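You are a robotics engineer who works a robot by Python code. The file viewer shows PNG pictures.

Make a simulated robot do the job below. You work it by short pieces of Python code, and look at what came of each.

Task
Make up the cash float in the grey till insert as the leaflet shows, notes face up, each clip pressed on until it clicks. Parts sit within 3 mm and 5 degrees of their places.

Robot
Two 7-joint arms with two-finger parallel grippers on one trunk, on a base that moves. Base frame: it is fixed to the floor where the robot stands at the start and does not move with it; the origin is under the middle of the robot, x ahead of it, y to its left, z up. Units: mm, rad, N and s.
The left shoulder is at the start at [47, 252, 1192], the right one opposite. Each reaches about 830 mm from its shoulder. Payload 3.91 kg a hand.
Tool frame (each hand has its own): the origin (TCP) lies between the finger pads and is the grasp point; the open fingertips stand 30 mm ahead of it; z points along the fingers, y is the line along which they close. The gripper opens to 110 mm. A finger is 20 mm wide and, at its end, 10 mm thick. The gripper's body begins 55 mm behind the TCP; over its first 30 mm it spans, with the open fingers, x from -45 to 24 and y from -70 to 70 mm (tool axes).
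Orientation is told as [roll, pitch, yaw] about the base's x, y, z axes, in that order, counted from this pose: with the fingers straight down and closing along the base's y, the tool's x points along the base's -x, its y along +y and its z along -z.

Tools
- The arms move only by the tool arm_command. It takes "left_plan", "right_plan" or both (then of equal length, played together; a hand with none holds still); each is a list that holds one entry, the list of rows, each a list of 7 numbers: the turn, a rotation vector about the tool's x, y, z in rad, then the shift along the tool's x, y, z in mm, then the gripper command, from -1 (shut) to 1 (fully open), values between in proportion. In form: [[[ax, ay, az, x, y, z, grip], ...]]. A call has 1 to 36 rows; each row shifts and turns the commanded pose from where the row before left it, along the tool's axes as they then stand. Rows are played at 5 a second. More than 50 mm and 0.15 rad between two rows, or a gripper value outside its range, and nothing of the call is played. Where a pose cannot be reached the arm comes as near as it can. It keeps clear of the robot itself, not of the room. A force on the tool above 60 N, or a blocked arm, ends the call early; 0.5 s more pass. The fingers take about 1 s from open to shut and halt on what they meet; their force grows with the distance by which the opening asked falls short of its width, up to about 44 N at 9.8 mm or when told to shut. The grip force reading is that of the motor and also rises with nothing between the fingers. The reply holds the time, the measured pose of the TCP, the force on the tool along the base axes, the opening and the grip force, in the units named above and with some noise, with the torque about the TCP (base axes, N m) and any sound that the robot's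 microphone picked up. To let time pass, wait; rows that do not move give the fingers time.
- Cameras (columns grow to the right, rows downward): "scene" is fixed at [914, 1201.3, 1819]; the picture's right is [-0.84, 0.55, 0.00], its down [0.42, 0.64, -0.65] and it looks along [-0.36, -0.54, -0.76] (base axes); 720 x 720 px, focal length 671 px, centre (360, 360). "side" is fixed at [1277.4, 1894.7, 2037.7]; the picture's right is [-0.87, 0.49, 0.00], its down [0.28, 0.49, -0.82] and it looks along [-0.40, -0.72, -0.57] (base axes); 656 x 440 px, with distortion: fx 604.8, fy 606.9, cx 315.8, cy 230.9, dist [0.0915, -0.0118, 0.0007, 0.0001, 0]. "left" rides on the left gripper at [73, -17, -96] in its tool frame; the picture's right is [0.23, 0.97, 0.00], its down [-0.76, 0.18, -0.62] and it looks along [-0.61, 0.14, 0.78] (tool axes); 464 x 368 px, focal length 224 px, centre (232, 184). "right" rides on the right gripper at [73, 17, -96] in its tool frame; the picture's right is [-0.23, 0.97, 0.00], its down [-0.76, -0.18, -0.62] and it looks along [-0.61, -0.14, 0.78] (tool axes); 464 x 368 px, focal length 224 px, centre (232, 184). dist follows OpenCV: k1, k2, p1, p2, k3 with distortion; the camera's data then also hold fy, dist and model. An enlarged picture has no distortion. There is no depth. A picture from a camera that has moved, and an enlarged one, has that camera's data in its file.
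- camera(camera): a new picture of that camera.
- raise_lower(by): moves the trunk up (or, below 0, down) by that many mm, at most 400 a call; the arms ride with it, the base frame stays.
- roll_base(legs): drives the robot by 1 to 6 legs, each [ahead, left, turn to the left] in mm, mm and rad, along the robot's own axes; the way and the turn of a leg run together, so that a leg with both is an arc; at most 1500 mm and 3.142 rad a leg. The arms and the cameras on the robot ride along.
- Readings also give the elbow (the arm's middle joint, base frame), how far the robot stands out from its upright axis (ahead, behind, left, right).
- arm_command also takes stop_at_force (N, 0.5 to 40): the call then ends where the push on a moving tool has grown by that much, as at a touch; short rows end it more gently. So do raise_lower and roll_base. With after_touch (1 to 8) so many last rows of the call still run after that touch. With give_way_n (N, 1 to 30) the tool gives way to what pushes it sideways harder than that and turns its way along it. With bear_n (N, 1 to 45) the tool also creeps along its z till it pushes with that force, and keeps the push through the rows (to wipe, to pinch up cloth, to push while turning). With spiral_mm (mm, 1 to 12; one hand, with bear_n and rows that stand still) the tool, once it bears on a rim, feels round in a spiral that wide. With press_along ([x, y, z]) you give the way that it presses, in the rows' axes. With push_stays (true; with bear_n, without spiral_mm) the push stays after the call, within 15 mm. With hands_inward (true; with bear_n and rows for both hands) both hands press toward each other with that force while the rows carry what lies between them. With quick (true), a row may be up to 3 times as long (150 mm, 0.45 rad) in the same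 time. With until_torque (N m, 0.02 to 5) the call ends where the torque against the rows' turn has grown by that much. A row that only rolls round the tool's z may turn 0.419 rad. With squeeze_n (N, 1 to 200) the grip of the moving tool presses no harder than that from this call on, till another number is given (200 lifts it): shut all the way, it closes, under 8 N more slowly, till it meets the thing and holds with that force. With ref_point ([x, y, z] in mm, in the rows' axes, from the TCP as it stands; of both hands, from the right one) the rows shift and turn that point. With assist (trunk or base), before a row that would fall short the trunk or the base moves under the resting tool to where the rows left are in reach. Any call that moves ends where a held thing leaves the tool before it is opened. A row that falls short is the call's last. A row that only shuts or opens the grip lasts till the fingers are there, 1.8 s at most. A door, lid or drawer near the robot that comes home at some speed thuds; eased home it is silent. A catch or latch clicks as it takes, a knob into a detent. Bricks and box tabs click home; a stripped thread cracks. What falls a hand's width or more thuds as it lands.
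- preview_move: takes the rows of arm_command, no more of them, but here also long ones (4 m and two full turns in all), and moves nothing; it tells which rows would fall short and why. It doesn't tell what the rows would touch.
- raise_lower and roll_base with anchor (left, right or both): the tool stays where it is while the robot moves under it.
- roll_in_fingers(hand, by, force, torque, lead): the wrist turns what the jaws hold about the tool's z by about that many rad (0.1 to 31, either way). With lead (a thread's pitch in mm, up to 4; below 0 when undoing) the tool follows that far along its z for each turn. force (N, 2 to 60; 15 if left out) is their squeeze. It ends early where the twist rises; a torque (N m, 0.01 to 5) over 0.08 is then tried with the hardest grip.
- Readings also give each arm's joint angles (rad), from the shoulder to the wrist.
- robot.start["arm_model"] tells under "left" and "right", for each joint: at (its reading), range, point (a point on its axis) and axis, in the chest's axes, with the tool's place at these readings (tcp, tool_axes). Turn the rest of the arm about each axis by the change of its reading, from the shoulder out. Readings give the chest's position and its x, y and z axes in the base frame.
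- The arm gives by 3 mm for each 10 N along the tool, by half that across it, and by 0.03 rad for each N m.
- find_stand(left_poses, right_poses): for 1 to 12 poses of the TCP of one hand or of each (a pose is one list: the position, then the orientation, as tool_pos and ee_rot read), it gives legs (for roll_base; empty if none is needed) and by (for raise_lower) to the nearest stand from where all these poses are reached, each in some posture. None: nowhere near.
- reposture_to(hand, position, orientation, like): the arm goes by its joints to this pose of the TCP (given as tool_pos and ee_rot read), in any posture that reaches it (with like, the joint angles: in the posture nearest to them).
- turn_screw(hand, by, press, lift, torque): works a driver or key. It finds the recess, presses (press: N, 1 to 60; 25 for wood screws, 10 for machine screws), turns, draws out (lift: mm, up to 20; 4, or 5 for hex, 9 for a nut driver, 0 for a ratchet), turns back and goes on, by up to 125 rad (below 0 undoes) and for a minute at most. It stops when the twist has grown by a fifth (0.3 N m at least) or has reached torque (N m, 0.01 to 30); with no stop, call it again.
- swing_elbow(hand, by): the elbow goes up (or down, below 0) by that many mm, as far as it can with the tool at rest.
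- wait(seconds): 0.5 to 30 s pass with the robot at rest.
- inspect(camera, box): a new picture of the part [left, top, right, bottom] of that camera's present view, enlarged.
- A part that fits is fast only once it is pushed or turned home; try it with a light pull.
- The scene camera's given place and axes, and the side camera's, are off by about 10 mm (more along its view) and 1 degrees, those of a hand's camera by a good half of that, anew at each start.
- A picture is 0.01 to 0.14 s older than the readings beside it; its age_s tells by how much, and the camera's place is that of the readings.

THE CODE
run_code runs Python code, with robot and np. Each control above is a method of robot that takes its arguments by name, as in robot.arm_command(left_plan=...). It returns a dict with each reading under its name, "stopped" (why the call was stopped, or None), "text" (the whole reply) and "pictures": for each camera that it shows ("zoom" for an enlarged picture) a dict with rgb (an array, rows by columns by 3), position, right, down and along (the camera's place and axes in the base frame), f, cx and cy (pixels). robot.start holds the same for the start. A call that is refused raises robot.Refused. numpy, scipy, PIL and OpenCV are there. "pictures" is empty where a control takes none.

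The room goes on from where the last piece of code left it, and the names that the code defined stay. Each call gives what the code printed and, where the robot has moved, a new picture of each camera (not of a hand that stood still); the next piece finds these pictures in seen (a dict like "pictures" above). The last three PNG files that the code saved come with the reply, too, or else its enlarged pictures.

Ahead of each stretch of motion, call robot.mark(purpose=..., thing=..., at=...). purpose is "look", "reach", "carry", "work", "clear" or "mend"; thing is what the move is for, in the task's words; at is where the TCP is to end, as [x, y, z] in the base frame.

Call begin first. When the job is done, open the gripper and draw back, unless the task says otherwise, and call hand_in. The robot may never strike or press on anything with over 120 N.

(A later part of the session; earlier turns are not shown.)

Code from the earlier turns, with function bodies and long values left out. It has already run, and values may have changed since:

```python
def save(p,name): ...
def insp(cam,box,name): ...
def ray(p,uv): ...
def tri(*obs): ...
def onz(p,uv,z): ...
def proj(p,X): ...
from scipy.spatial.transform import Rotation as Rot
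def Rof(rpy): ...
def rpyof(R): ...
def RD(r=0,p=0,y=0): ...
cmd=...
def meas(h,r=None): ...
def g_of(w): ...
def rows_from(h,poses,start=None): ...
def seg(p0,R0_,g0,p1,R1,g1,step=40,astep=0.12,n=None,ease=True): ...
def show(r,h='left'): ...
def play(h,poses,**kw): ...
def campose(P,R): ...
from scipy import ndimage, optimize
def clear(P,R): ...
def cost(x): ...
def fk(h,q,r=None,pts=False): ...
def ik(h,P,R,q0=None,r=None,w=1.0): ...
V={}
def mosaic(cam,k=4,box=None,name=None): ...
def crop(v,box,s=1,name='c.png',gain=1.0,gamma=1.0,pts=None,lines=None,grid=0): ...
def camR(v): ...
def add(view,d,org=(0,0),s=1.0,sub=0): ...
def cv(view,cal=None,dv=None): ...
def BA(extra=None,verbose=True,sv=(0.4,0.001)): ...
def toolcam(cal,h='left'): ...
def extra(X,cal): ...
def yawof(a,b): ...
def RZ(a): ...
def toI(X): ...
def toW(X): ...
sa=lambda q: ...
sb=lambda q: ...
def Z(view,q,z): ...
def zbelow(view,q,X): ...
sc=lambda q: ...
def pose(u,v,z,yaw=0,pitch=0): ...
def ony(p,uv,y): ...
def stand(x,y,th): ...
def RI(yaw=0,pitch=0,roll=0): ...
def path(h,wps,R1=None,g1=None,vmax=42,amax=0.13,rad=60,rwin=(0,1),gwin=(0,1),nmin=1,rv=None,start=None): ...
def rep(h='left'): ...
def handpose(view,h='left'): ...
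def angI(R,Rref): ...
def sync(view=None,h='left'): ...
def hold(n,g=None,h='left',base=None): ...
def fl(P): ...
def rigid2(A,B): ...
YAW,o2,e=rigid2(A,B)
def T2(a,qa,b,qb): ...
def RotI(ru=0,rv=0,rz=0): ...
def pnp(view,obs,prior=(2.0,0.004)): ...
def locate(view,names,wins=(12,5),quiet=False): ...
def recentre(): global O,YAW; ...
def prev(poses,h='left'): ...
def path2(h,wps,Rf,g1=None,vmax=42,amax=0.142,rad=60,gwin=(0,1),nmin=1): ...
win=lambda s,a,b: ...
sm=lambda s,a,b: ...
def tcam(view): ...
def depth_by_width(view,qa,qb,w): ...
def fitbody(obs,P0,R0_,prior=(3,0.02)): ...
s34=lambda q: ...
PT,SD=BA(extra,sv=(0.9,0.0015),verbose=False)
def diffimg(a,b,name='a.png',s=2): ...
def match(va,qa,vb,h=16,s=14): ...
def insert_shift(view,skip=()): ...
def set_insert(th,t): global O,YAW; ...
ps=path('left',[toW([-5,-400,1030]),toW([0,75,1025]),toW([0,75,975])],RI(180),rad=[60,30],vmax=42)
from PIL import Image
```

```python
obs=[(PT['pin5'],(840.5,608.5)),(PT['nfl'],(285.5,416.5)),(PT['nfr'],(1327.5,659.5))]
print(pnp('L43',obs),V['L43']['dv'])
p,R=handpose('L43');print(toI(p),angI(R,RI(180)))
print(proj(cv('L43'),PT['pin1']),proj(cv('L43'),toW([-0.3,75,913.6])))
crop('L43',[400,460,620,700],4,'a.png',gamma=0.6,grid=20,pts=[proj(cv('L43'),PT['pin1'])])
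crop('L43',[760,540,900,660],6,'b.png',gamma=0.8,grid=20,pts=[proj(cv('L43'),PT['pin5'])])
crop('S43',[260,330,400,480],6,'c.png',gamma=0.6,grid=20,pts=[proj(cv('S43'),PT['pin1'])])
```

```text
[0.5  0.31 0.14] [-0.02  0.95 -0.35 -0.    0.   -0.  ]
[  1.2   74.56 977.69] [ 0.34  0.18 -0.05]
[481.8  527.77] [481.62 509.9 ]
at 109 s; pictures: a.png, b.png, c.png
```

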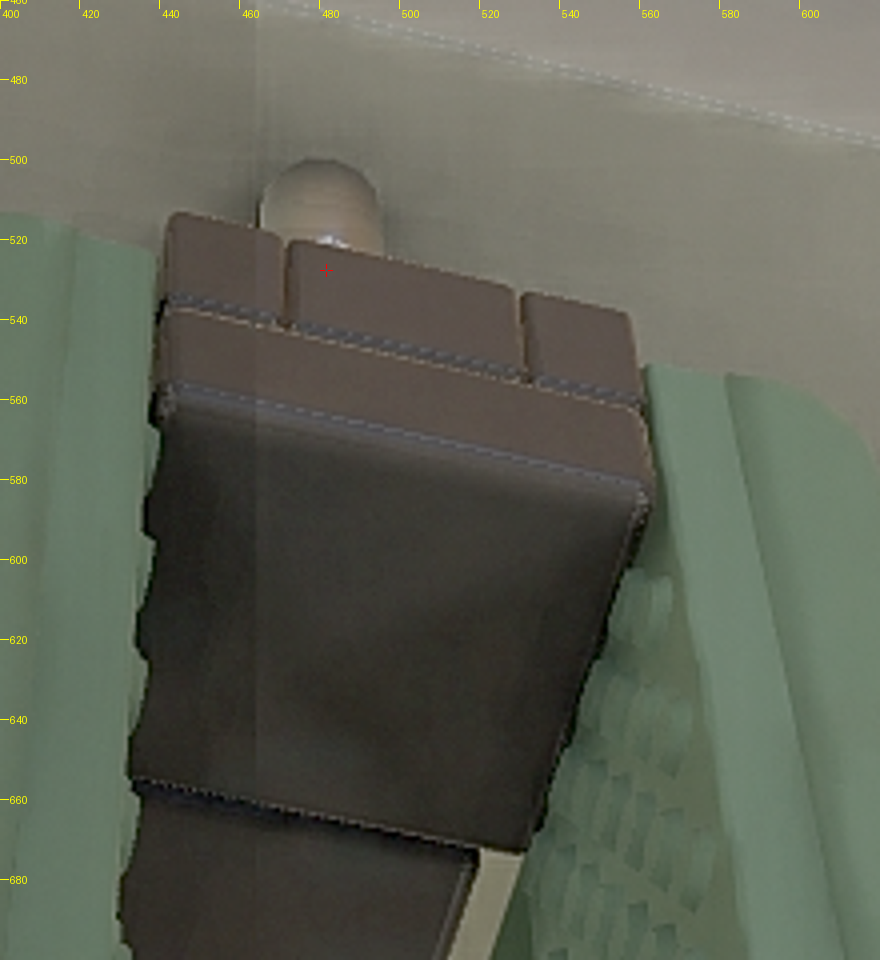

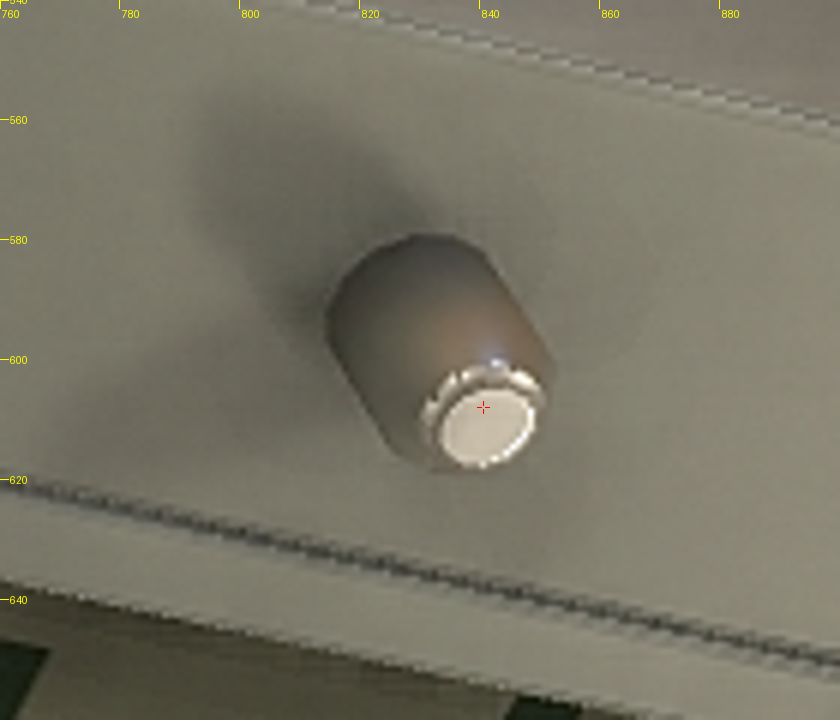

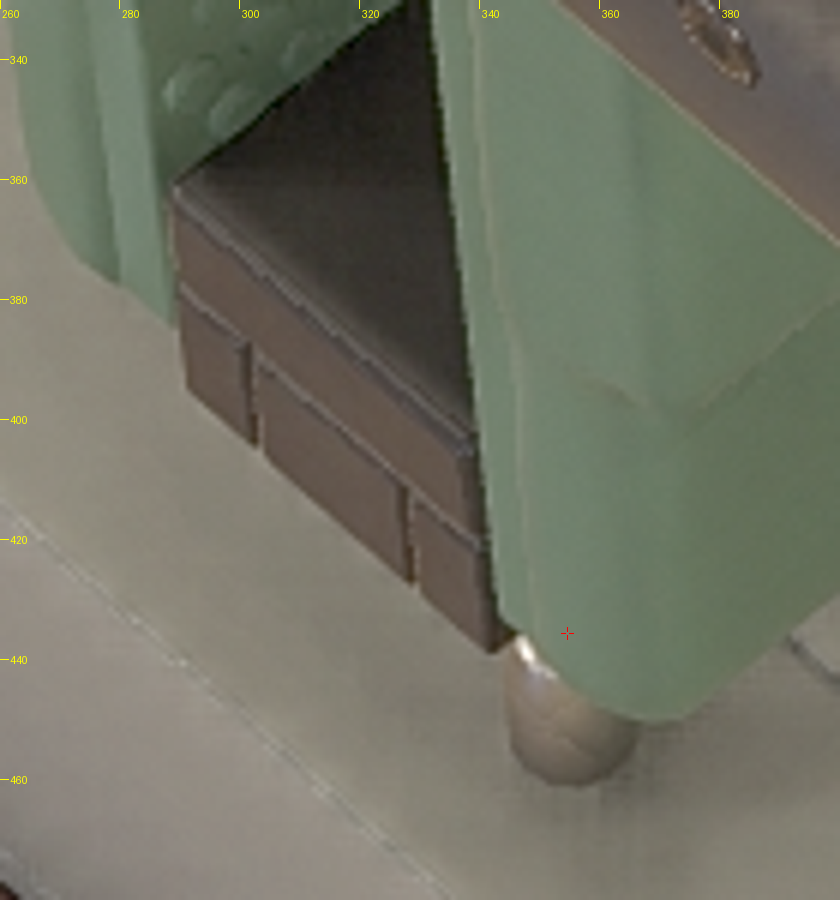

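```python
obs=[(PT['pin5'],(841.5,610.5)),(PT['nfl'],(285.5,416.5)),(PT['nfr'],(1327.5,659.5))]
print(pnp('L43',obs),V['L43']['dv'])
p,R=handpose('L43');print(toI(p),angI(R,RI(180)))
for a,b in [((471.3,519.5),(329,427.5)),((529.7,532.5),(302.8,405)),((471,541),(328.5,412)),((532,555),(302.3,388))]:
    X,e=T2('L43',a,'S43',b);print(X,e,R.T@(toW(X)-p))
print(depth_by_width('L43',(471,519),(529.5,532),10))
c=tcam('L43')
for z in (29,31.2,33.5): print(z,onz(c,(471.3,519.5),z),onz(c,(529.7,532.5),z))
print(depth_by_width('L43',(440,557),(563,582),20))
```

```text
[2.04 0.46 0.32] [-0.55  0.72  0.03 -0.    0.   -0.  ]
[  1.07  74.77 977.28] [ 0.21  0.17 -0.  ]
[ 11.43  79.9  944.2 ] [0.3, 0.3] [10.46 -5.   33.07]
[ 11.5   70.11 944.3 ] [0.3, 0.3] [10.53  4.78 32.94]
[ 11.02  79.87 950.9 ] [0.3, 0.3] [10.03 -5.   26.37]
[ 11.05  69.89 951.4 ] [0.2, 0.2] [10.06  4.98 25.84]
(np.float64(34.400000000000006), array([ 9.58, -4.8 , 34.4 ]), array([ 9.61,  5.2 , 34.4 ]))
29 [12.   -5.43 29.  ] [12.02  4.17 29.  ]
31.2 [11.01 -5.19 31.2 ] [11.03  4.57 31.2 ]
33.5 [ 9.98 -4.93 33.5 ] [10.    4.99 33.5 ]
(np.float64(23.700000000000003), array([ 7.07, -9.19, 23.7 ]), array([ 7.37, 10.81, 23.7 ]))
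at 109 s; pictures: none, as the robot has not moved
```

```python
sync('L43')
tg=toW([-1.6,74.8,958.5])
ps=path('left',[tg],RI(180),vmax=8,nmin=4)
prev(ps)
robot.mark(purpose='carry',thing='clip for the $1 notes',at=fl(toW([-1.6,74.8,948])))
r=play('left',ps,stop_at_force=6);rep()
mosaic('left',4,[116,0,464,276],'L44');mosaic('scene',6,[260,380,380,500],'S44')
```

```text
4 every row is in reach
t 110.3 stop None pos [637.3, 687.2, 959.3] rpy [   0.11    0.23 -169.37] F [0.6, -0.5, 0.7] T [0.03, -0.02, 0.04] gap 19.0 gf 44.1
    left joints allow a turn about the tool's z of [2.967, -2.793]
  I meas [ -3.91  74.16 959.3 ] cmd [ -1.6  74.8 958.5] rot err [-0.11 -0.23 -0.13] F(I) [ 0.5 -0.6  0.7] q [1.417, 1.707, -1.278, 1.347, -1.452, 1.368, 0.089] elbow [-308.   74. 1206.]
at 110 s; pictures: scene, left, side, L44.png, S44.png
```

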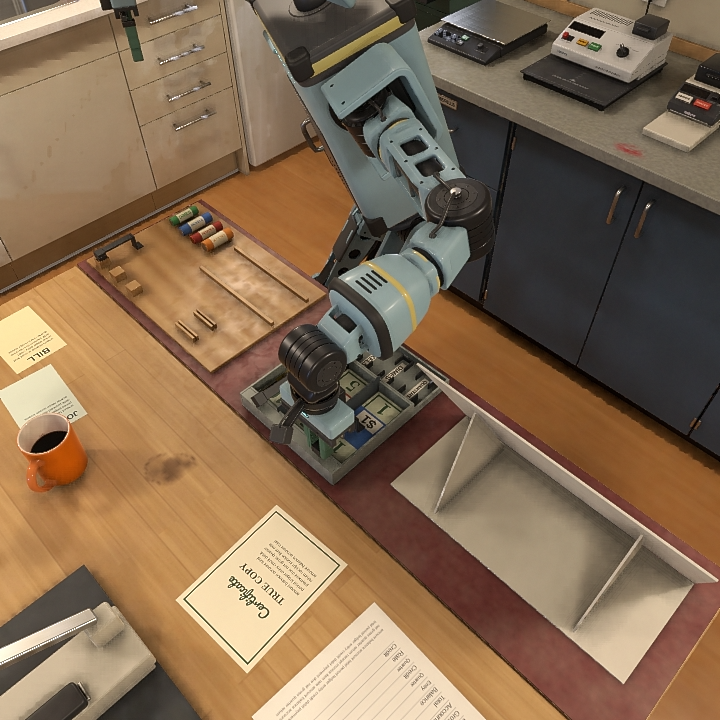

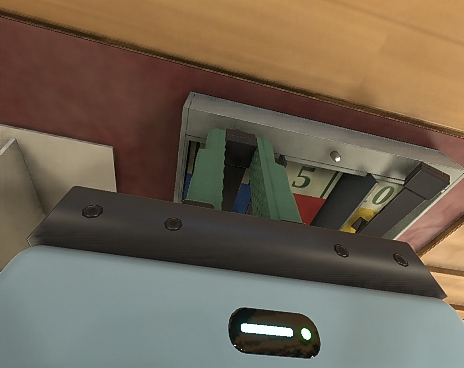

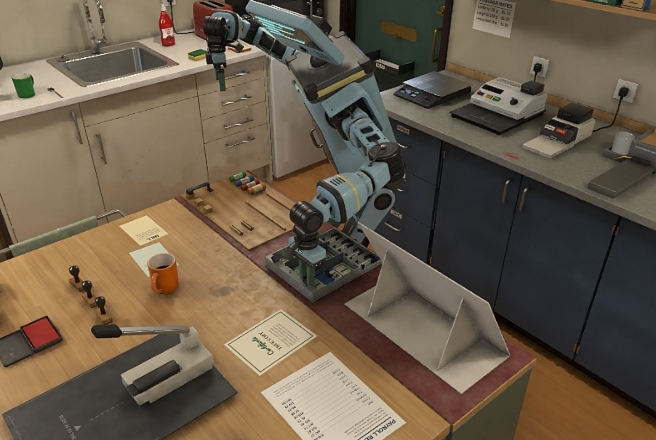

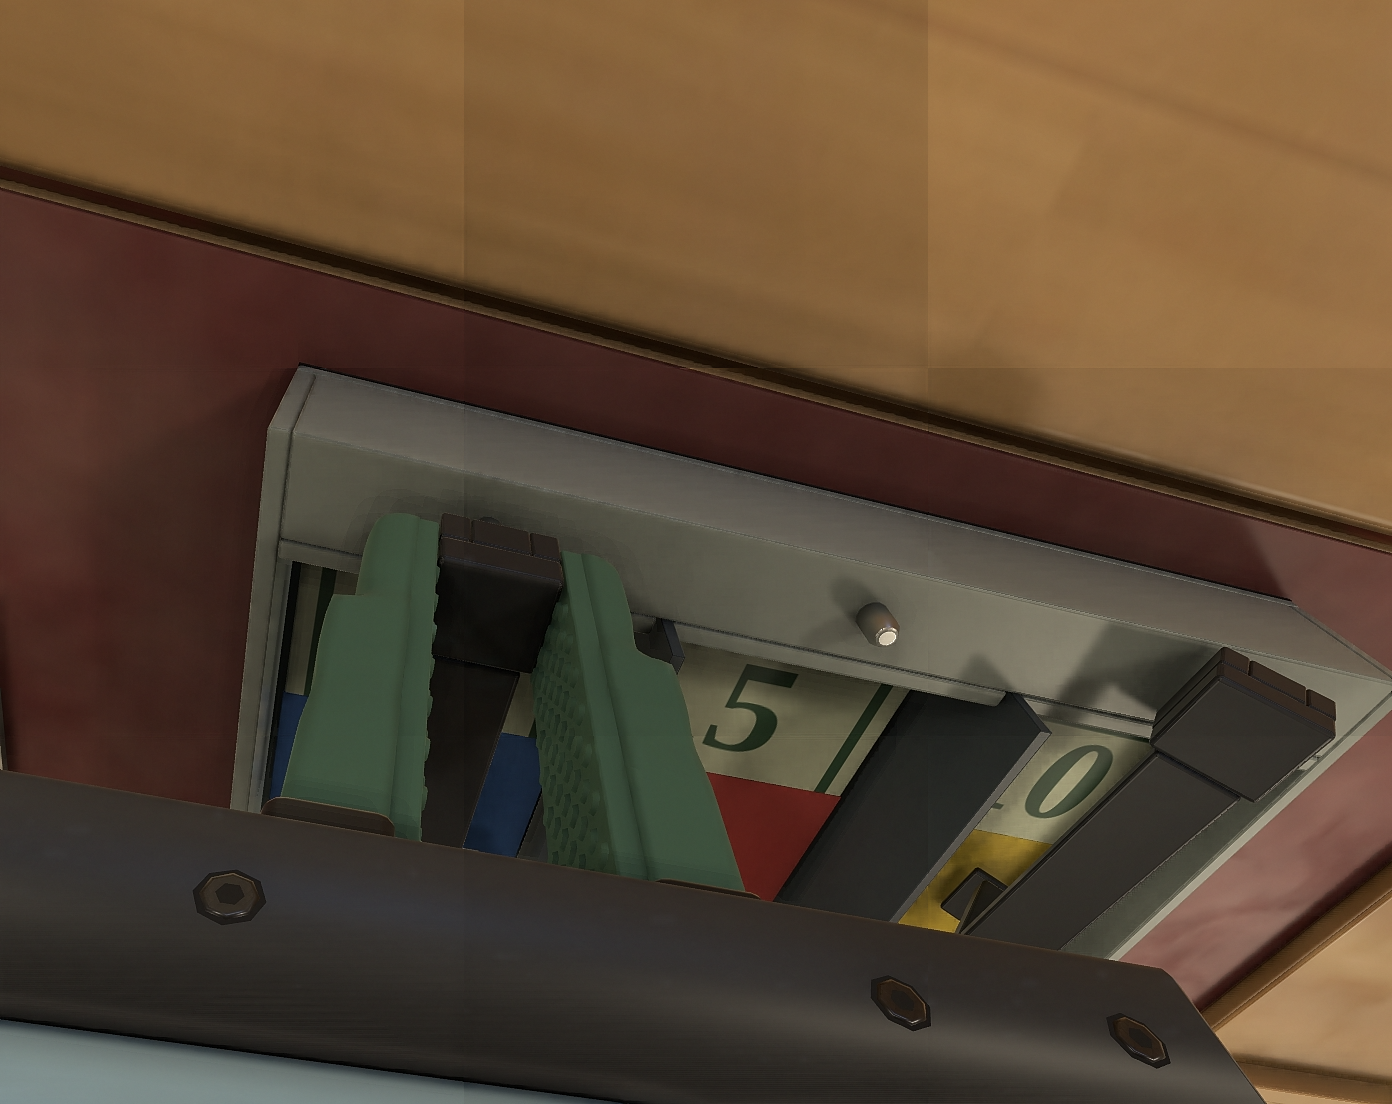

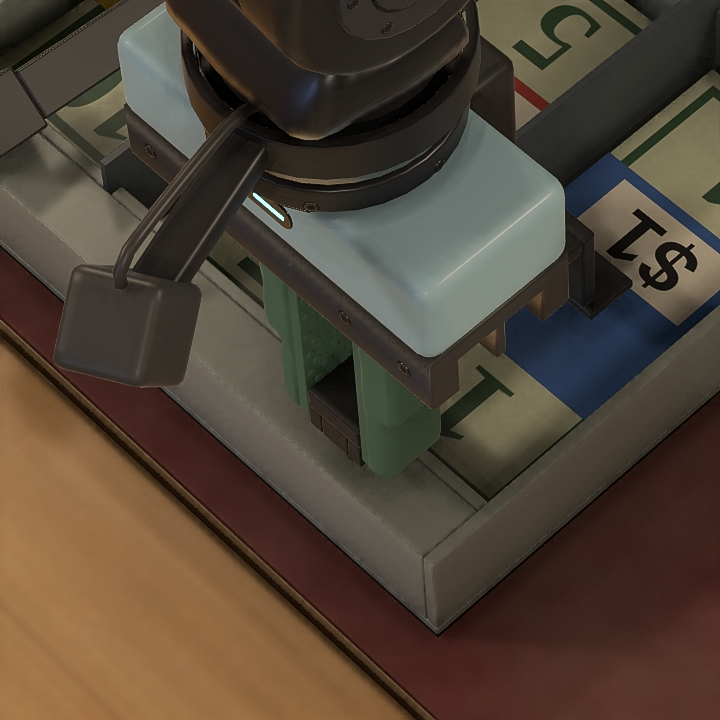

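```python
obs=[(PT['pin5'],(887.5,637)),(PT['nfl'],(268,428.5))]
print(pnp('L44',obs),V['L44']['dv'])
p,R=handpose('L44');print(toI(p),angI(R,RI(180)),'socket',toI(p+R@[1.3,-0.1,33]))
crop('S44',[280,350,420,500],6,'a.png',gamma=0.6,grid=20,pts=[proj(cv('S44'),toW([8.8,v,926])) for v in (70,80)])
crop('L44',[820,570,940,680],6,'b.png',gamma=0.8,grid=20,pts=[proj(cv('L44'),PT['pin5'])])
crop('L44',[230,340,380,580],4,'c.png',gamma=0.8,grid=20,pts=[proj(cv('L44'),PT['nfl'])])
```

```text
[0.08 0.06] [-0.52 -0.4   0.33  0.   -0.   -0.  ]
[ -4.15  74.88 958.  ] [-0.15 -0.18 -0.14] socket [ -2.74  74.89 925.  ]
at 110 s; pictures: a.png, b.png, c.png
```

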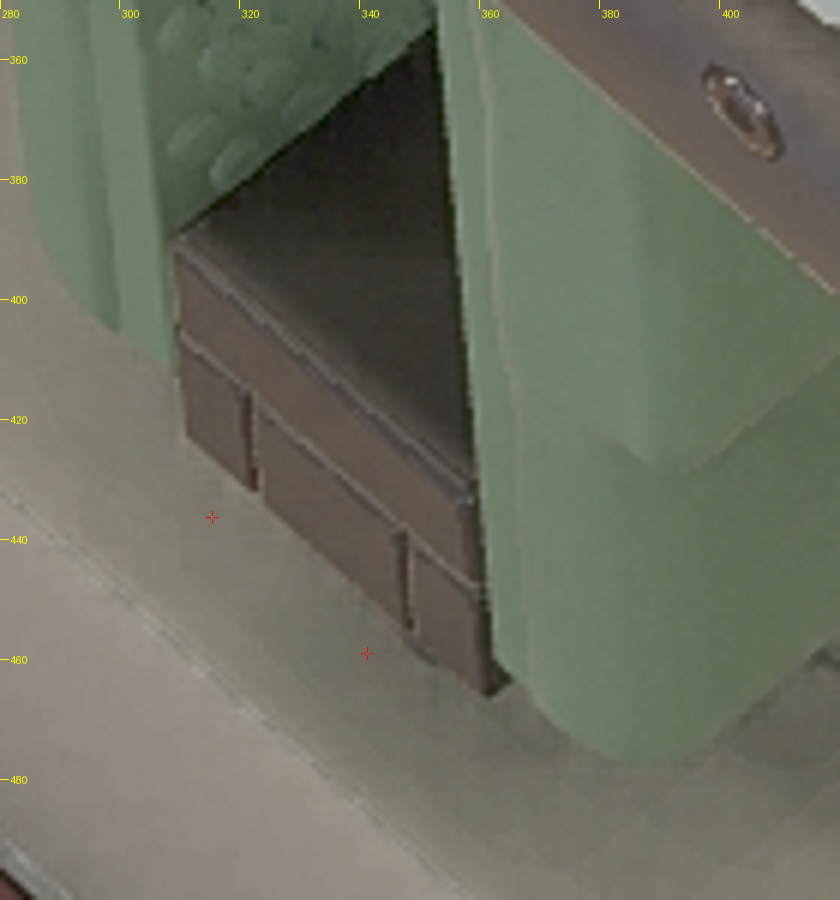

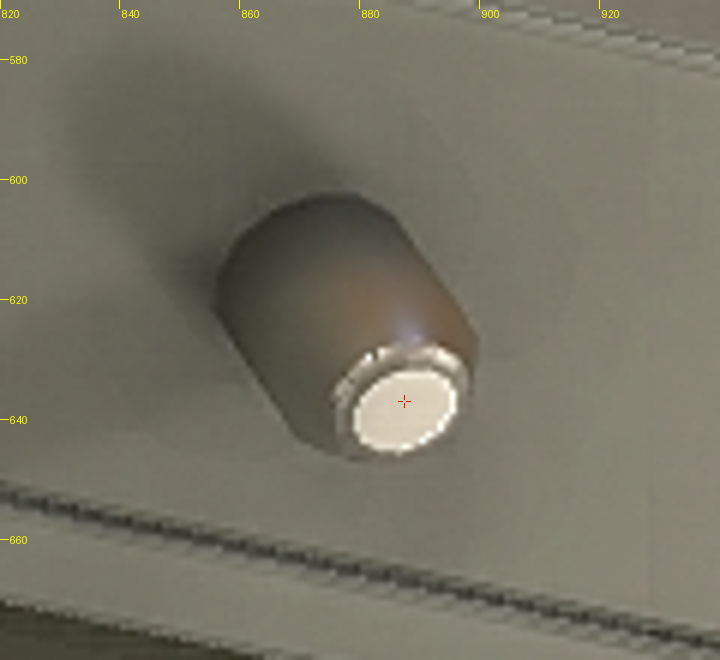

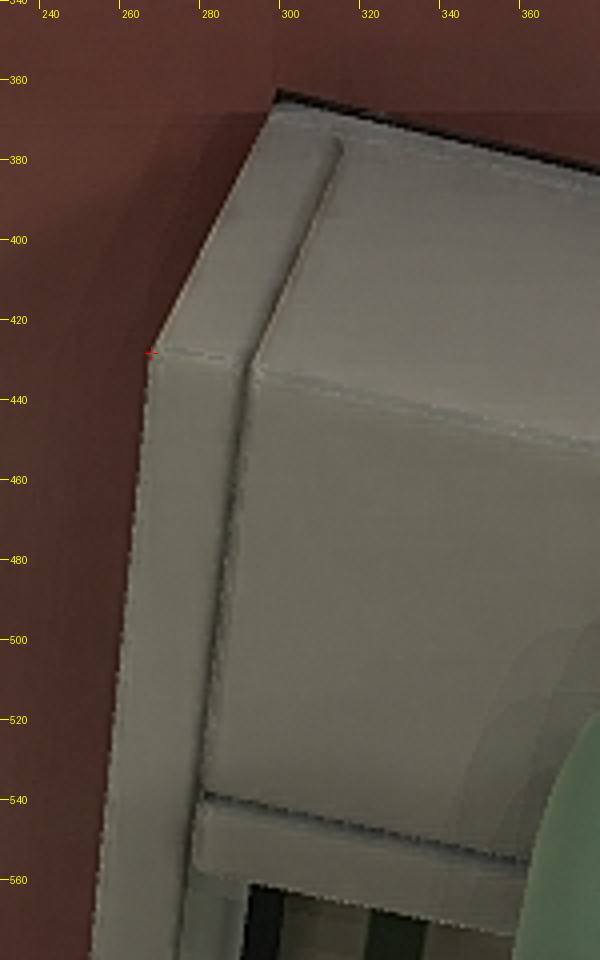

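```python
sync('L44')
R0_=RI(180)
ps=[(toW([-2.6,74.9,957.5]),R0_,-1),(toW([-1.7,74.9,956.5]),R0_,-1),(toW([-1.6,74.9,954.5]),R0_,-1),(toW([-1.6,74.9,952.5]),R0_,-1),(toW([-1.6,74.9,950.5]),R0_,-1),(toW([-1.6,74.9,948.5]),R0_,-1),(toW([-1.6,74.9,946.5]),R0_,-1)]
robot.mark(purpose='work',thing='clip for the $1 notes',at=fl(toW([-1.6,74.9,947])))
r=play('left',ps,stop_at_force=6);rep();print(r.get('heard'))
mosaic('left',4,[116,0,464,276],'L45');mosaic('scene',6,[260,380,380,500],'S45')
```

```text
t 112.5 stop stopped in row 7 (left hand): the force on the tool changed by as much as was asked; the commanded pose now lies on the row's line, as far along as the tool got pos [639.7, 687.6, 950.1] rpy [  -0.23   -0.06 -168.97] F [0.2, -0.4, -0.4] T [0.03, -0.06, 0.06] gap 19.0 gf 44.5
    left joints allow a turn about the tool's z of [2.967, -2.793]
    heard snap
    stopped in row 7 (left hand) the force on the tool changed by as much as was asked; the commanded pose now lies on the row's line, as far along as the tool got
  I meas [ -1.48  74.11 950.1 ] cmd [ -1.6  74.9 946.5] rot err [0.23 0.06 0.27] F(I) [ 0.12 -0.43 -0.4 ] q [1.401, 1.688, -1.283, 1.326, -1.456, 1.354, 0.094] elbow [-304.   71. 1203.]
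snap
at 112 s; pictures: scene, left, side, L45.png, S45.png
```

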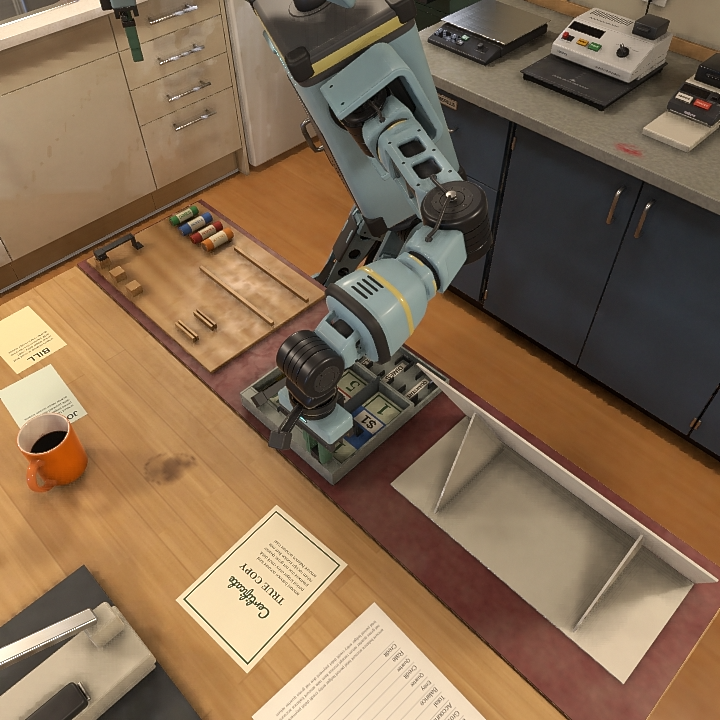

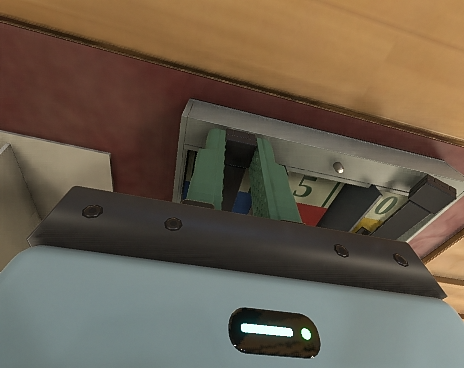

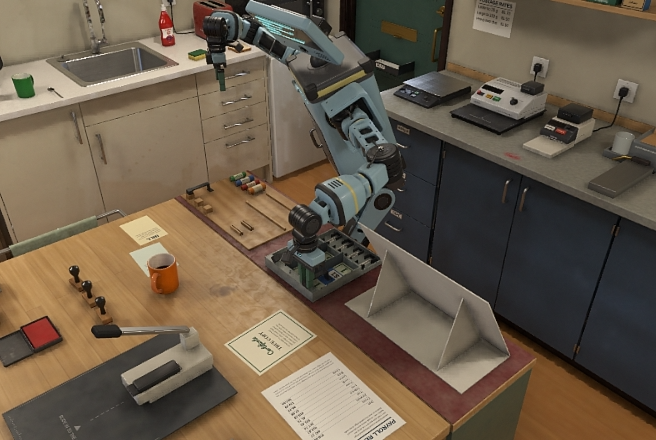

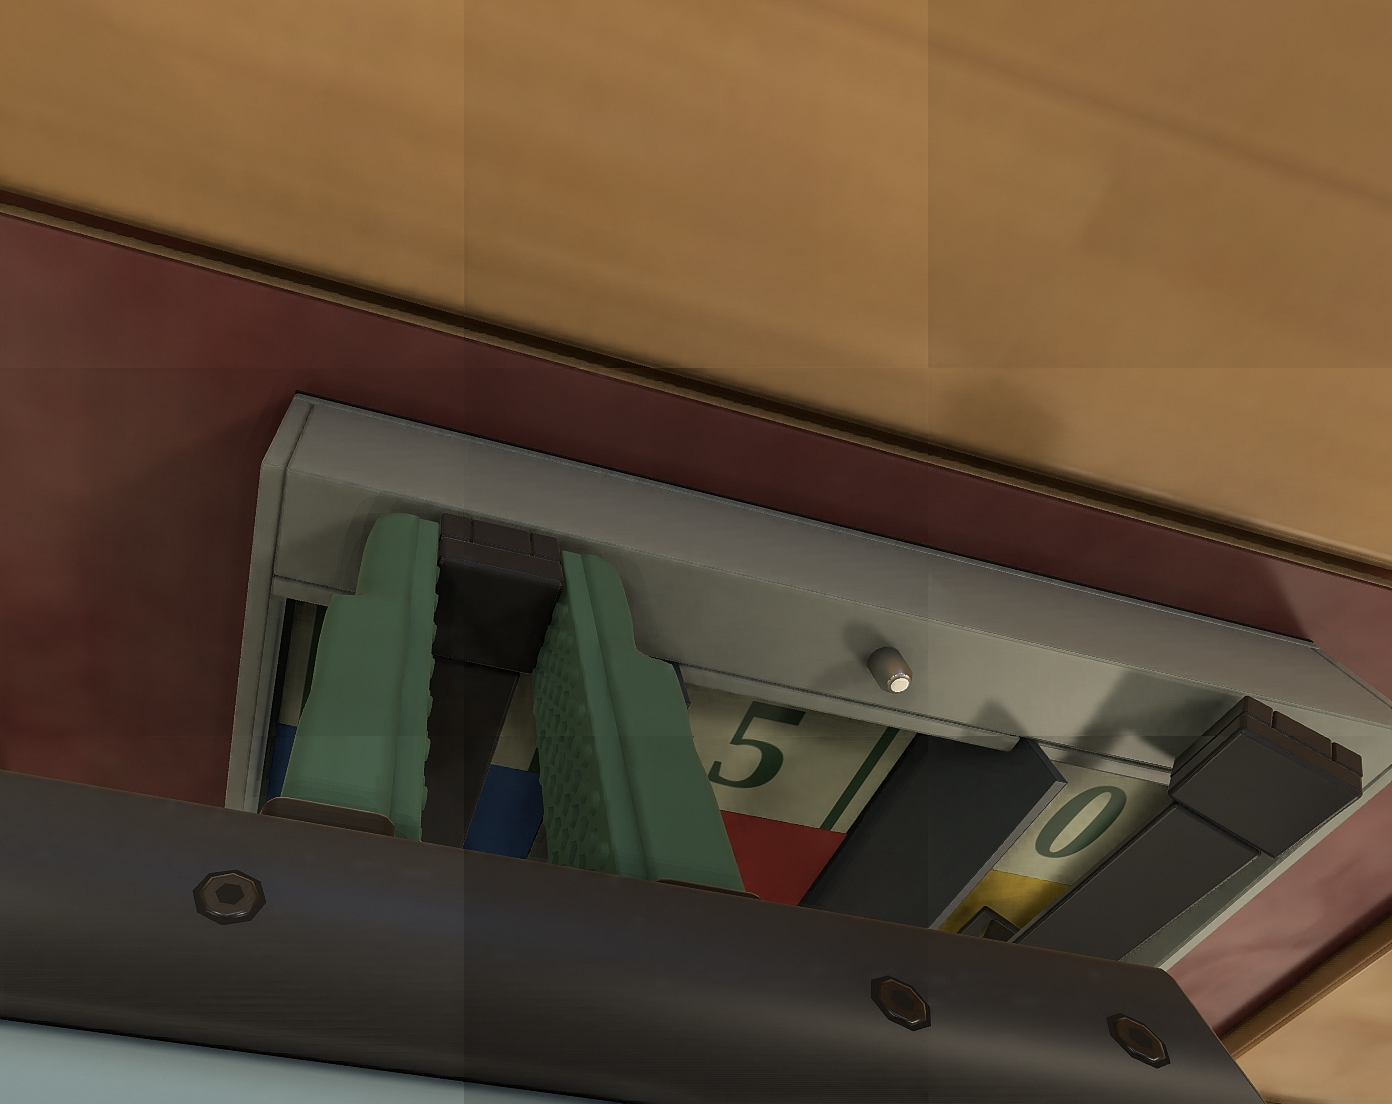

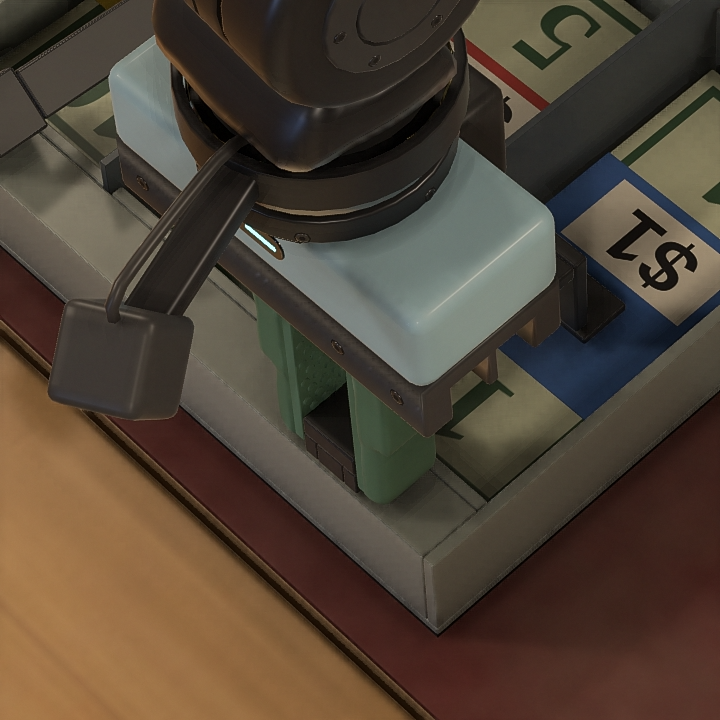

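```python
obs=[(PT['pin5'],(899.5,683.5)),(PT['nfl'],(261.5,466))]
print(pnp('L45',obs),V['L45']['dv'])
p,R=handpose('L45');print(toI(p),angI(R,RI(180)),'socket',toI(p+R@[1.3,-0.1,33]))
sync('L45');p0=cmd['left']['p'].copy();Rr=cmd['left']['R']
up=np.array([0,0,1.])
r=play('left',[(p0-1.5*up,Rr,-1),(p0-3*up,Rr,-1),(p0-3*up,Rr,-1),(p0-3*up,Rr,-1)]);rep()
r=play('left',[(p0-0.5*up,Rr,-1),(p0+2*up,Rr,-1),(p0+2*up,Rr,-1),(p0+2*up,Rr,-1)]);rep()
```

```text
[0.01 0.01] [ 0.09 -0.34  0.1   0.    0.    0.  ]
[ -0.76  75.3  949.11] [0.26 0.21 0.26] socket [  0.42  75.56 916.1 ]
t 113.4 stop None pos [639.6, 687.6, 950.1] rpy [  -0.34    0.06 -168.85] F [-1.0, 0.2, 9.0] T [0.03, 0.01, 0.0] gap 19.0 gf 43.8
    left joints allow a turn about the tool's z of [2.967, -2.793]
  I meas [ -1.58  74.12 950.1 ] cmd [ -0.76  75.3  946.11] rot err [ 0.08 -0.27  0.12] F(I) [-0.95  0.38  9.  ] q [1.4, 1.686, -1.281, 1.323, -1.456, 1.351, 0.093] elbow [-301.   70. 1203.]
t 114.3 stop None pos [639.7, 687.6, 950.1] rpy [  -0.23   -0.06 -168.97] F [0.0, -1.5, -3.0] T [0.01, -0.09, 0.0] gap 19.0 gf 44.2
    left joints allow a turn about the tool's z of [2.967, -2.793]
  I meas [ -1.48  74.11 950.1 ] cmd [ -0.76  75.3  951.11] rot err [-0.03 -0.16  0.  ] F(I) [-0.28 -1.47 -3.  ] q [1.4, 1.689, -1.279, 1.328, -1.456, 1.354, 0.096] elbow [-308.   73. 1203.]
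at 114 s; pictures: scene, side
```

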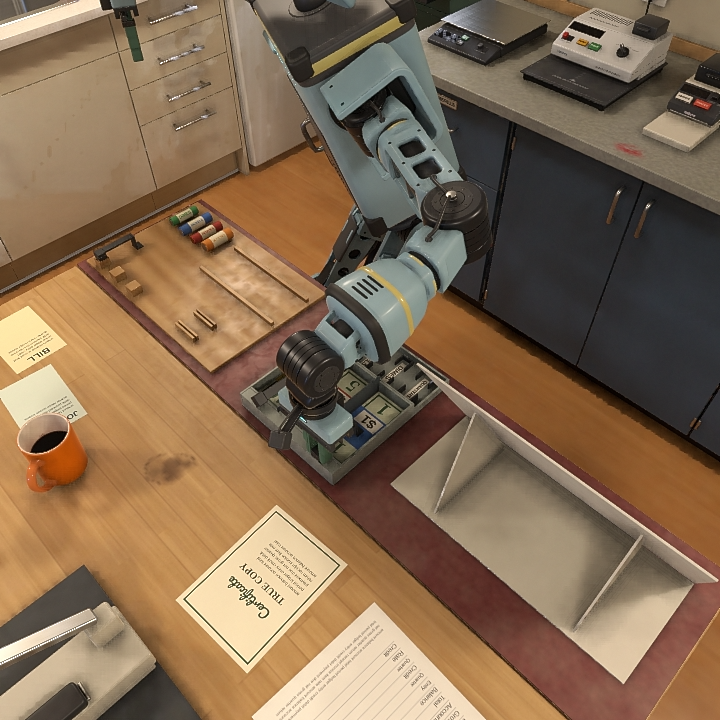

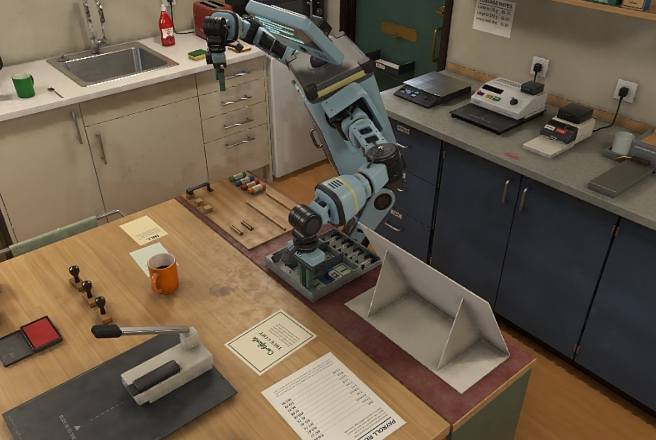

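```python
crop('L43',[860,590,1300,960],3,'a.png',gamma=0.55,grid=20)
crop('S42',[100,380,560,700],3,'b.png',gamma=0.55,grid=20)
crop('L45',[920,660,1392,980],3,'c.png',gamma=0.55,grid=20)
```

```text
at 114 s; pictures: a.png, b.png, c.png
```

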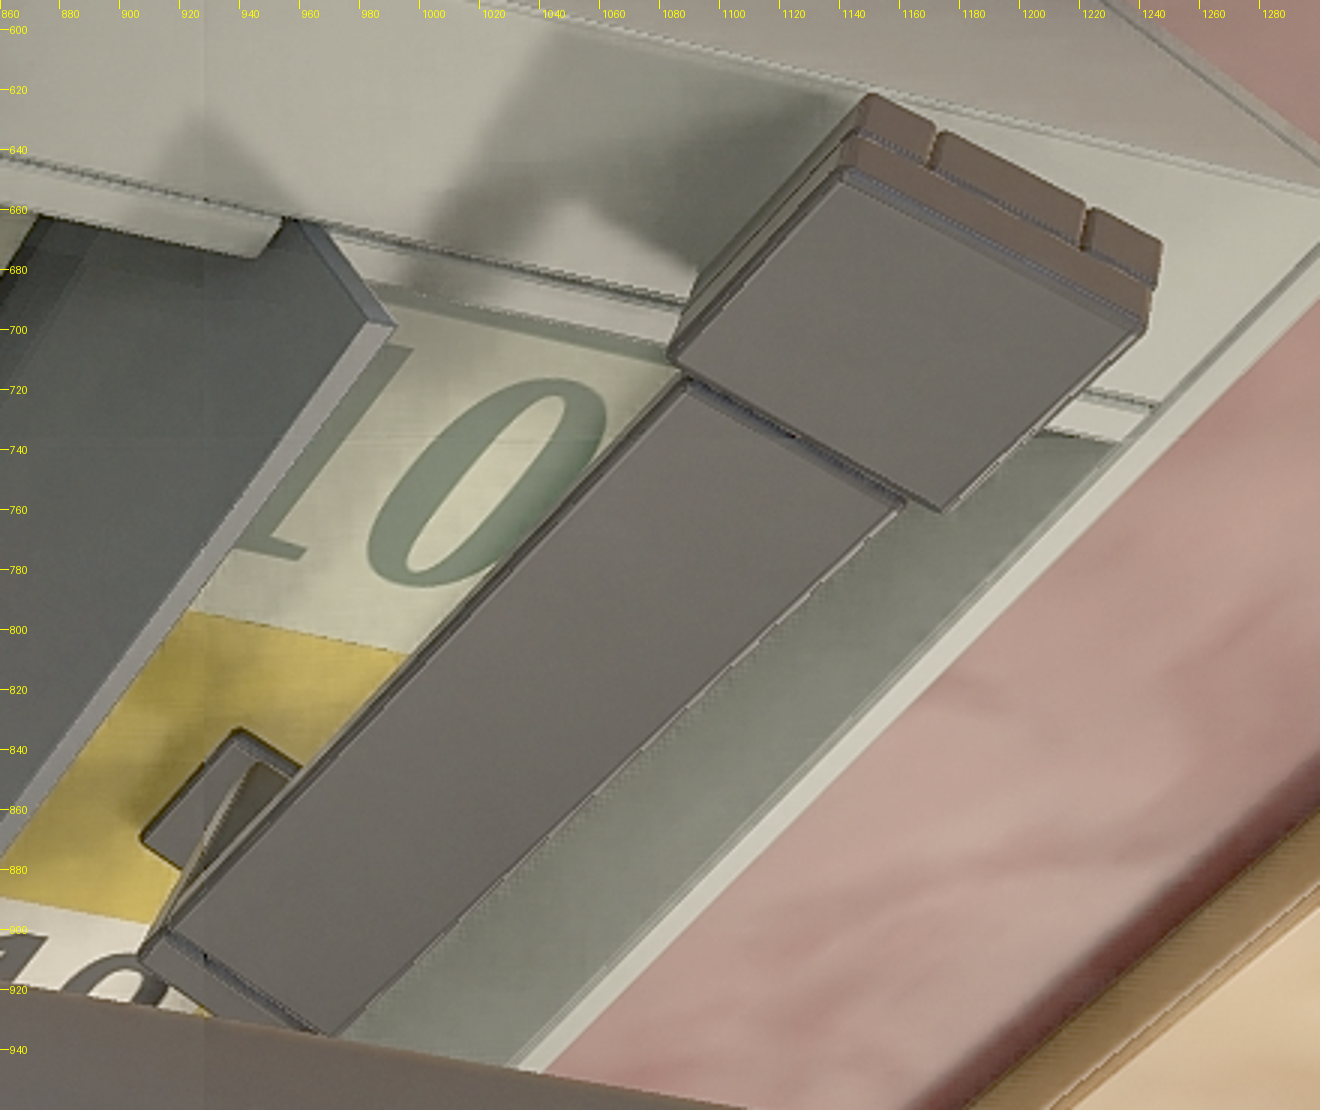

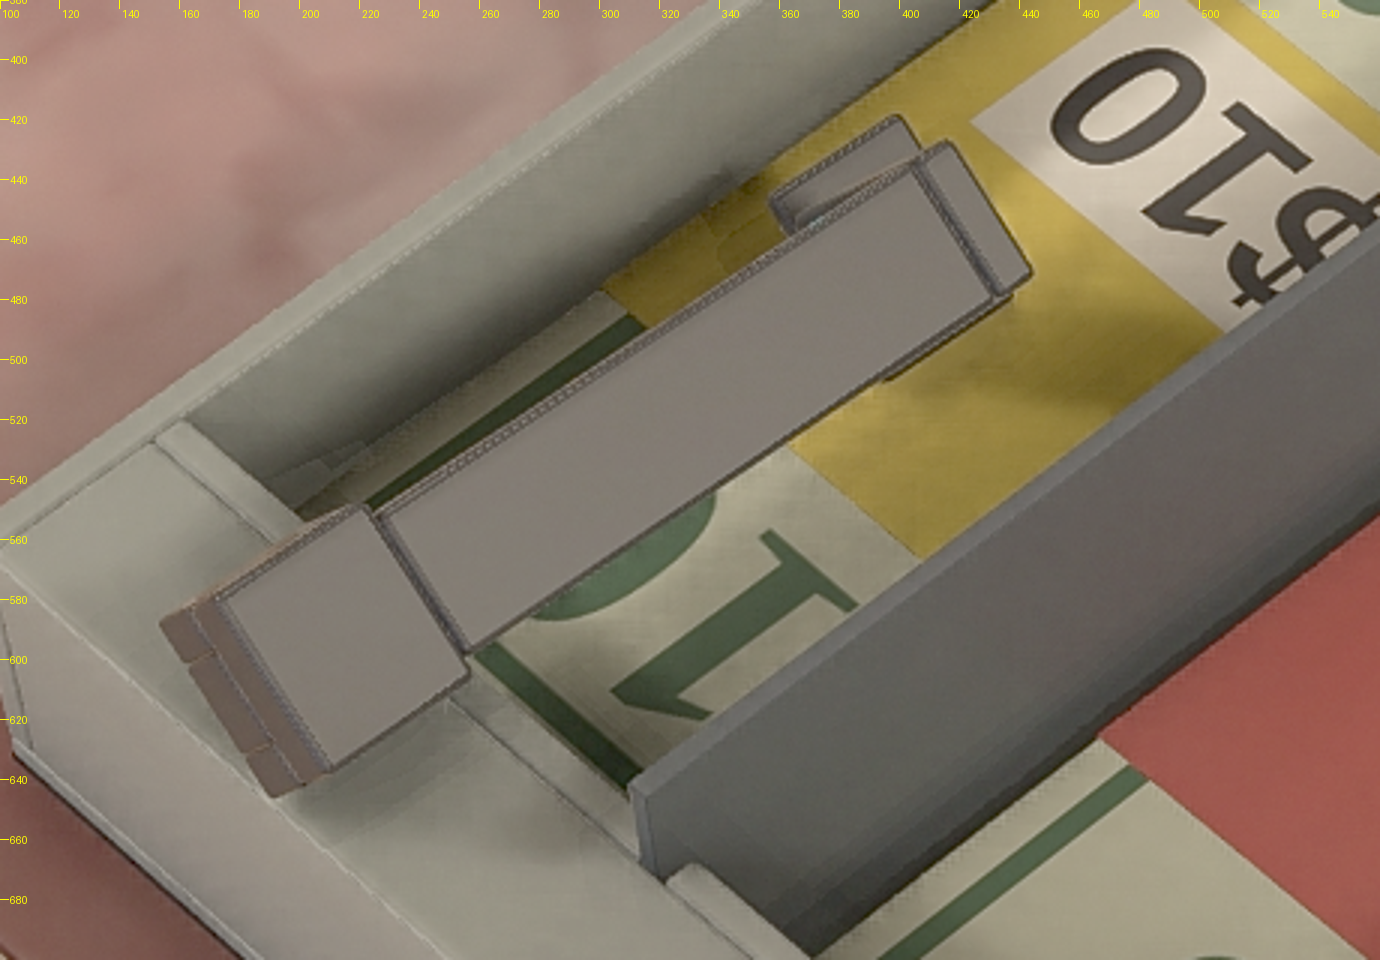

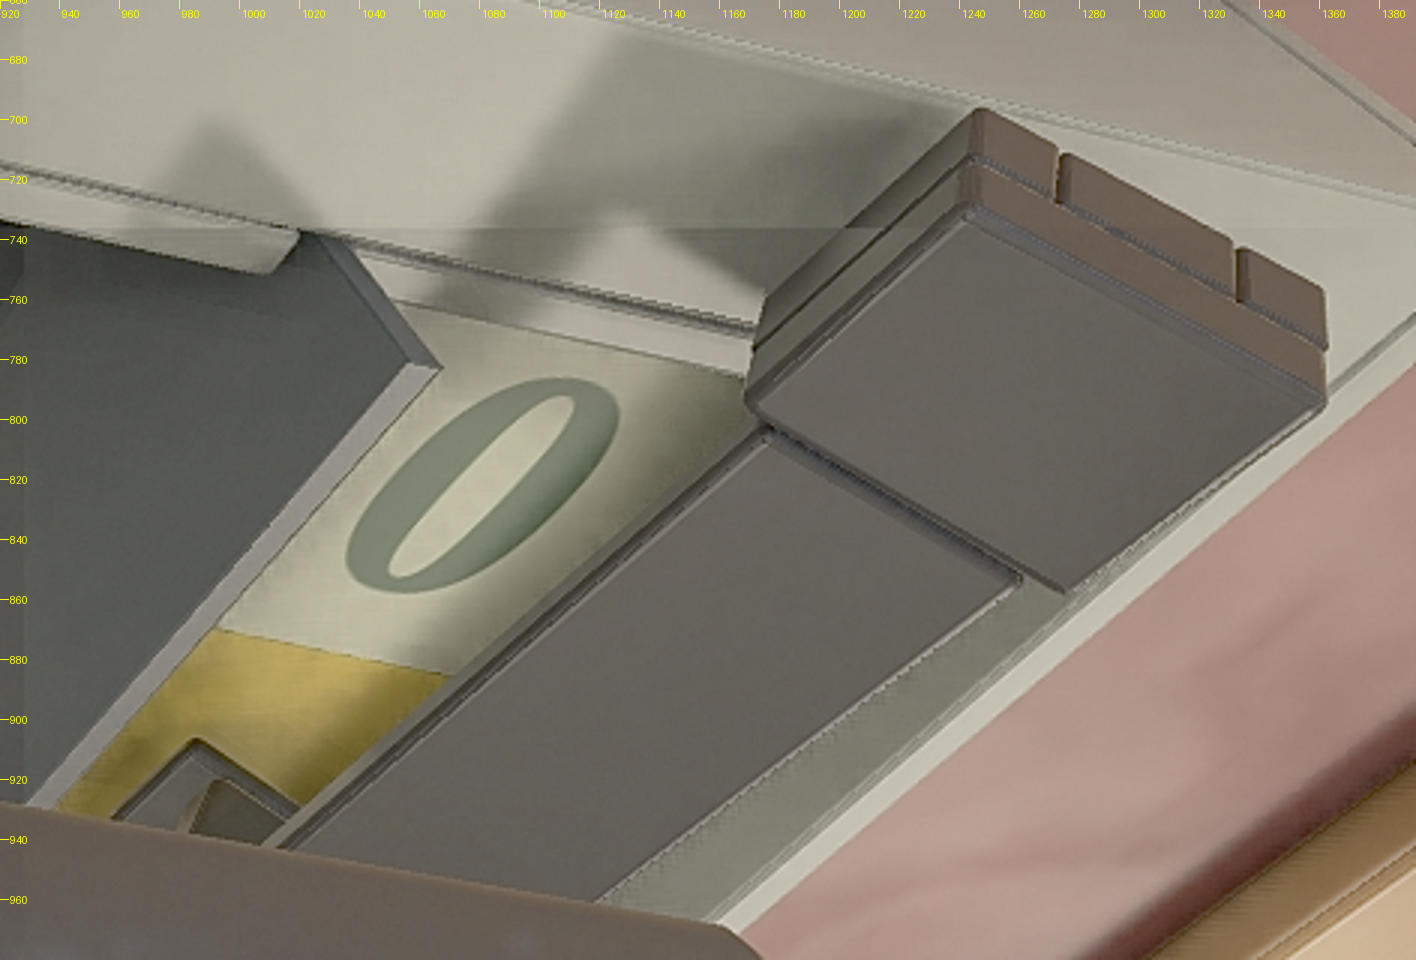

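```python
prs=dict(tfl=((1141,647),(209,638)),tfr=((1242,698),(171,579)),tnr=((1174,761),(221,548)),tnl=((1083,709),(257,604)),sl=((1173,633),(182,631.5)),sr=((1223,658.5),(162.5,602)),legl=((906,910),(444.5,471)),armr=((970,935),(405,434)),arml=((915,900),(433,479)),ffl=((940,833),(396,507)),fnl=((907,870),(438,479)),bfl=((1151,621),(191.5,646)),bfr=((1248,671),(153.5,588)))
TC={}
for n,(a,b) in prs.items():
    X,e=T2('L43',a,'S42',b);TC[n]=X;print(n,X,e)
ex=(TC['tfl']+TC['tfr'])/2-(TC['arml']+TC['armr'])/2;print(np.linalg.norm(ex),ex/np.linalg.norm(ex))
ey=TC['tfl']-TC['tfr']+TC['tnl']-TC['tnr']+TC['bfl']-TC['bfr'];print(np.linalg.norm(ey)/3,ey/np.linalg.norm(ey),np.degrees(np.arctan2(ey[2],ey[1])))
ez=TC['tfl']+TC['tfr']-TC['bfl']-TC['bfr'];print(np.linalg.norm(ez)/2,ez/np.linalg.norm(ez))
```

```text
tfl [  8.53 -59.52 926.8 ] [0.2, 0.2]
tfr [  7.56 -75.31 938.  ] [0.0, 0.0]
tnr [ -9.12 -73.67 938.2 ] [0.1, 0.1]
tnl [ -9.03 -60.35 924.8 ] [0.0, 0.0]
sl [  9.2  -72.57 917.9 ] [0.0, 0.0]
sr [  8.9  -80.05 924.5 ] [0.0, 0.0]
legl [-78.78 -59.91 922.9 ] [0.0, 0.0]
armr [-76.12 -73.24 930.7 ] [0.1, 0.1]
arml [-74.27 -59.75 923.3 ] [0.0, 0.0]
ffl [-73.04 -78.41 895.4 ] [0.3, 0.3]
fnl [-88.66 -77.07 895.9 ] [0.1, 0.1]
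bfl [  9.75 -68.1  915.9 ] [0.1, 0.1]
bfr [  8.99 -83.32 928.  ] [0.0, 0.0]
83.42412720550331 [ 1.   -0.01  0.06]
19.19591970532632 [ 0.03  0.77 -0.64] -39.61350245814467
13.40652826051548 [-0.1   0.62  0.78]
at 114 s; pictures: none, as the robot has not moved
```

```python
M=lambda H,a,b,aw,L:dict(tfl=(a,b,H),tfr=(a,-b,H),tnr=(-a,-b,H),tnl=(-a,b,H),sl=(9,5,0),sr=(9,-5,0),legl=(-L-3.3,aw,H),armr=(-L,-aw,H),arml=(-L,aw,H),bfl=(a,b,0),bfr=(a,-b,0))
L45p=dict(tfl=(1243,731),tfr=(1361,795),tnr=(1276,858),tnl=(1169,795),sl=(1273.5,710.5),sr=(1332,741),bfl=(1246.5,695.5),bfr=(1362,757))
def f(x):
    R=RZ(YAW)@Rot.from_rotvec(x[3:6]).as_matrix();P=toW(x[:3]);m=M(*x[6:]);o=[]
    for n in m:
        X=P+R@np.array(m[n],float)
        o+=list((proj(cv('L43'),X)-prs[n][0])/2)+list((proj(cv('S42'),X)-prs[n][1])/1.3)
        if n in L45p: o+=list((proj(cv('L45'),X)-L45p[n])/2.5)
    return np.array(o)
s=optimize.least_squares(f,[0,-75,921,-0.68,0,0,14,8.7,9.7,7.5,76],loss='soft_l1');x=s.x
print(x[:3],np.degrees(x[3:6]),x[6:],np.abs(s.fun).max())
RC=Rot.from_rotvec(x[3:6]).as_matrix();PC=x[:3].copy();HH=x[6];print(RC)
for sx in (1,-1):
    for sy in (1,-1):
        print(sx,sy,PC+RC@[9*sx,10*sy,0],PC+RC@[9*sx,10*sy,HH])
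Rg=RZ(YAW)@RC@RZ(YAW).T@RI(180)
for d in (4,5,6,7):
    T=PC+RC@[0,0,HH-d+30]
    print(d,T,[ (T+RZ(YAW).T@Rg@[xx,-22.5,30]).round(1) for xx in (-10,10)])
```

```text
[  0.3  -76.02 920.82] [-38.19  -3.99  -1.58] [14.53  8.73  9.63  7.56 75.41] 1.6872264526483167
[[ 1.    0.05 -0.06]
 [-0.    0.79  0.62]
 [ 0.07 -0.62  0.78]]
1 1 [  9.75 -68.19 915.31] [  8.95 -59.2  926.7 ]
1 -1 [  8.8  -83.9  927.65] [  7.99 -74.91 939.03]
-1 1 [ -8.2  -68.13 913.99] [ -9.01 -59.14 925.38]
-1 -1 [ -9.15 -83.85 926.33] [ -9.96 -74.86 937.71]
4 [ -1.95 -50.94 952.58] [array([ -9.2, -51.8, 914.5]), array([ 10.8, -51.9, 915.9])]
5 [ -1.9  -51.56 951.8 ] [array([ -9.1, -52.4, 913.7]), array([ 10.8, -52.5, 915.1])]
6 [ -1.84 -52.18 951.02] [array([ -9.1, -53. , 912.9]), array([ 10.9, -53.1, 914.4])]
7 [ -1.79 -52.8  950.23] [array([ -9. , -53.6, 912.1]), array([ 10.9, -53.7, 913.6])]
at 114 s; pictures: none, as the robot has not moved
```

```python
P1=p0.copy()
robot.mark(purpose='clear',thing='clip for the $1 notes',at=fl(P1+42*up))
g30=g_of(30)
ps=[(P1+1*up,Rr,g30)]*3+[(P1+h*up,Rr,g30) for h in (5,14,26,36,42)]
prev(ps)
r=play('left',ps);rep()
mosaic('left',4,[116,0,464,276],'L46');mosaic('scene',6,[260,380,380,500],'S46')
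```

```text
8 every row is in reach
t 116.2 stop None pos [640.8, 688.0, 991.1] rpy [  -0.23   -0.06 -168.97] F [-0.6, 0.7, 0.4] T [0.04, 0.0, -0.02] gap 29.9 gf 0.1
    left joints allow a turn about the tool's z of [2.967, -2.793]
  I meas [ -0.32  74.29 991.1 ] cmd [ -0.76  75.3  991.11] rot err [-0.03 -0.16  0.  ] F(I) [-0.46  0.8   0.4 ] q [1.428, 1.707, -1.185, 1.339, -1.484, 1.473, 0.101] elbow [-306.   71. 1209.]
at 116 s; pictures: scene, left, side, L46.png, S46.png
```

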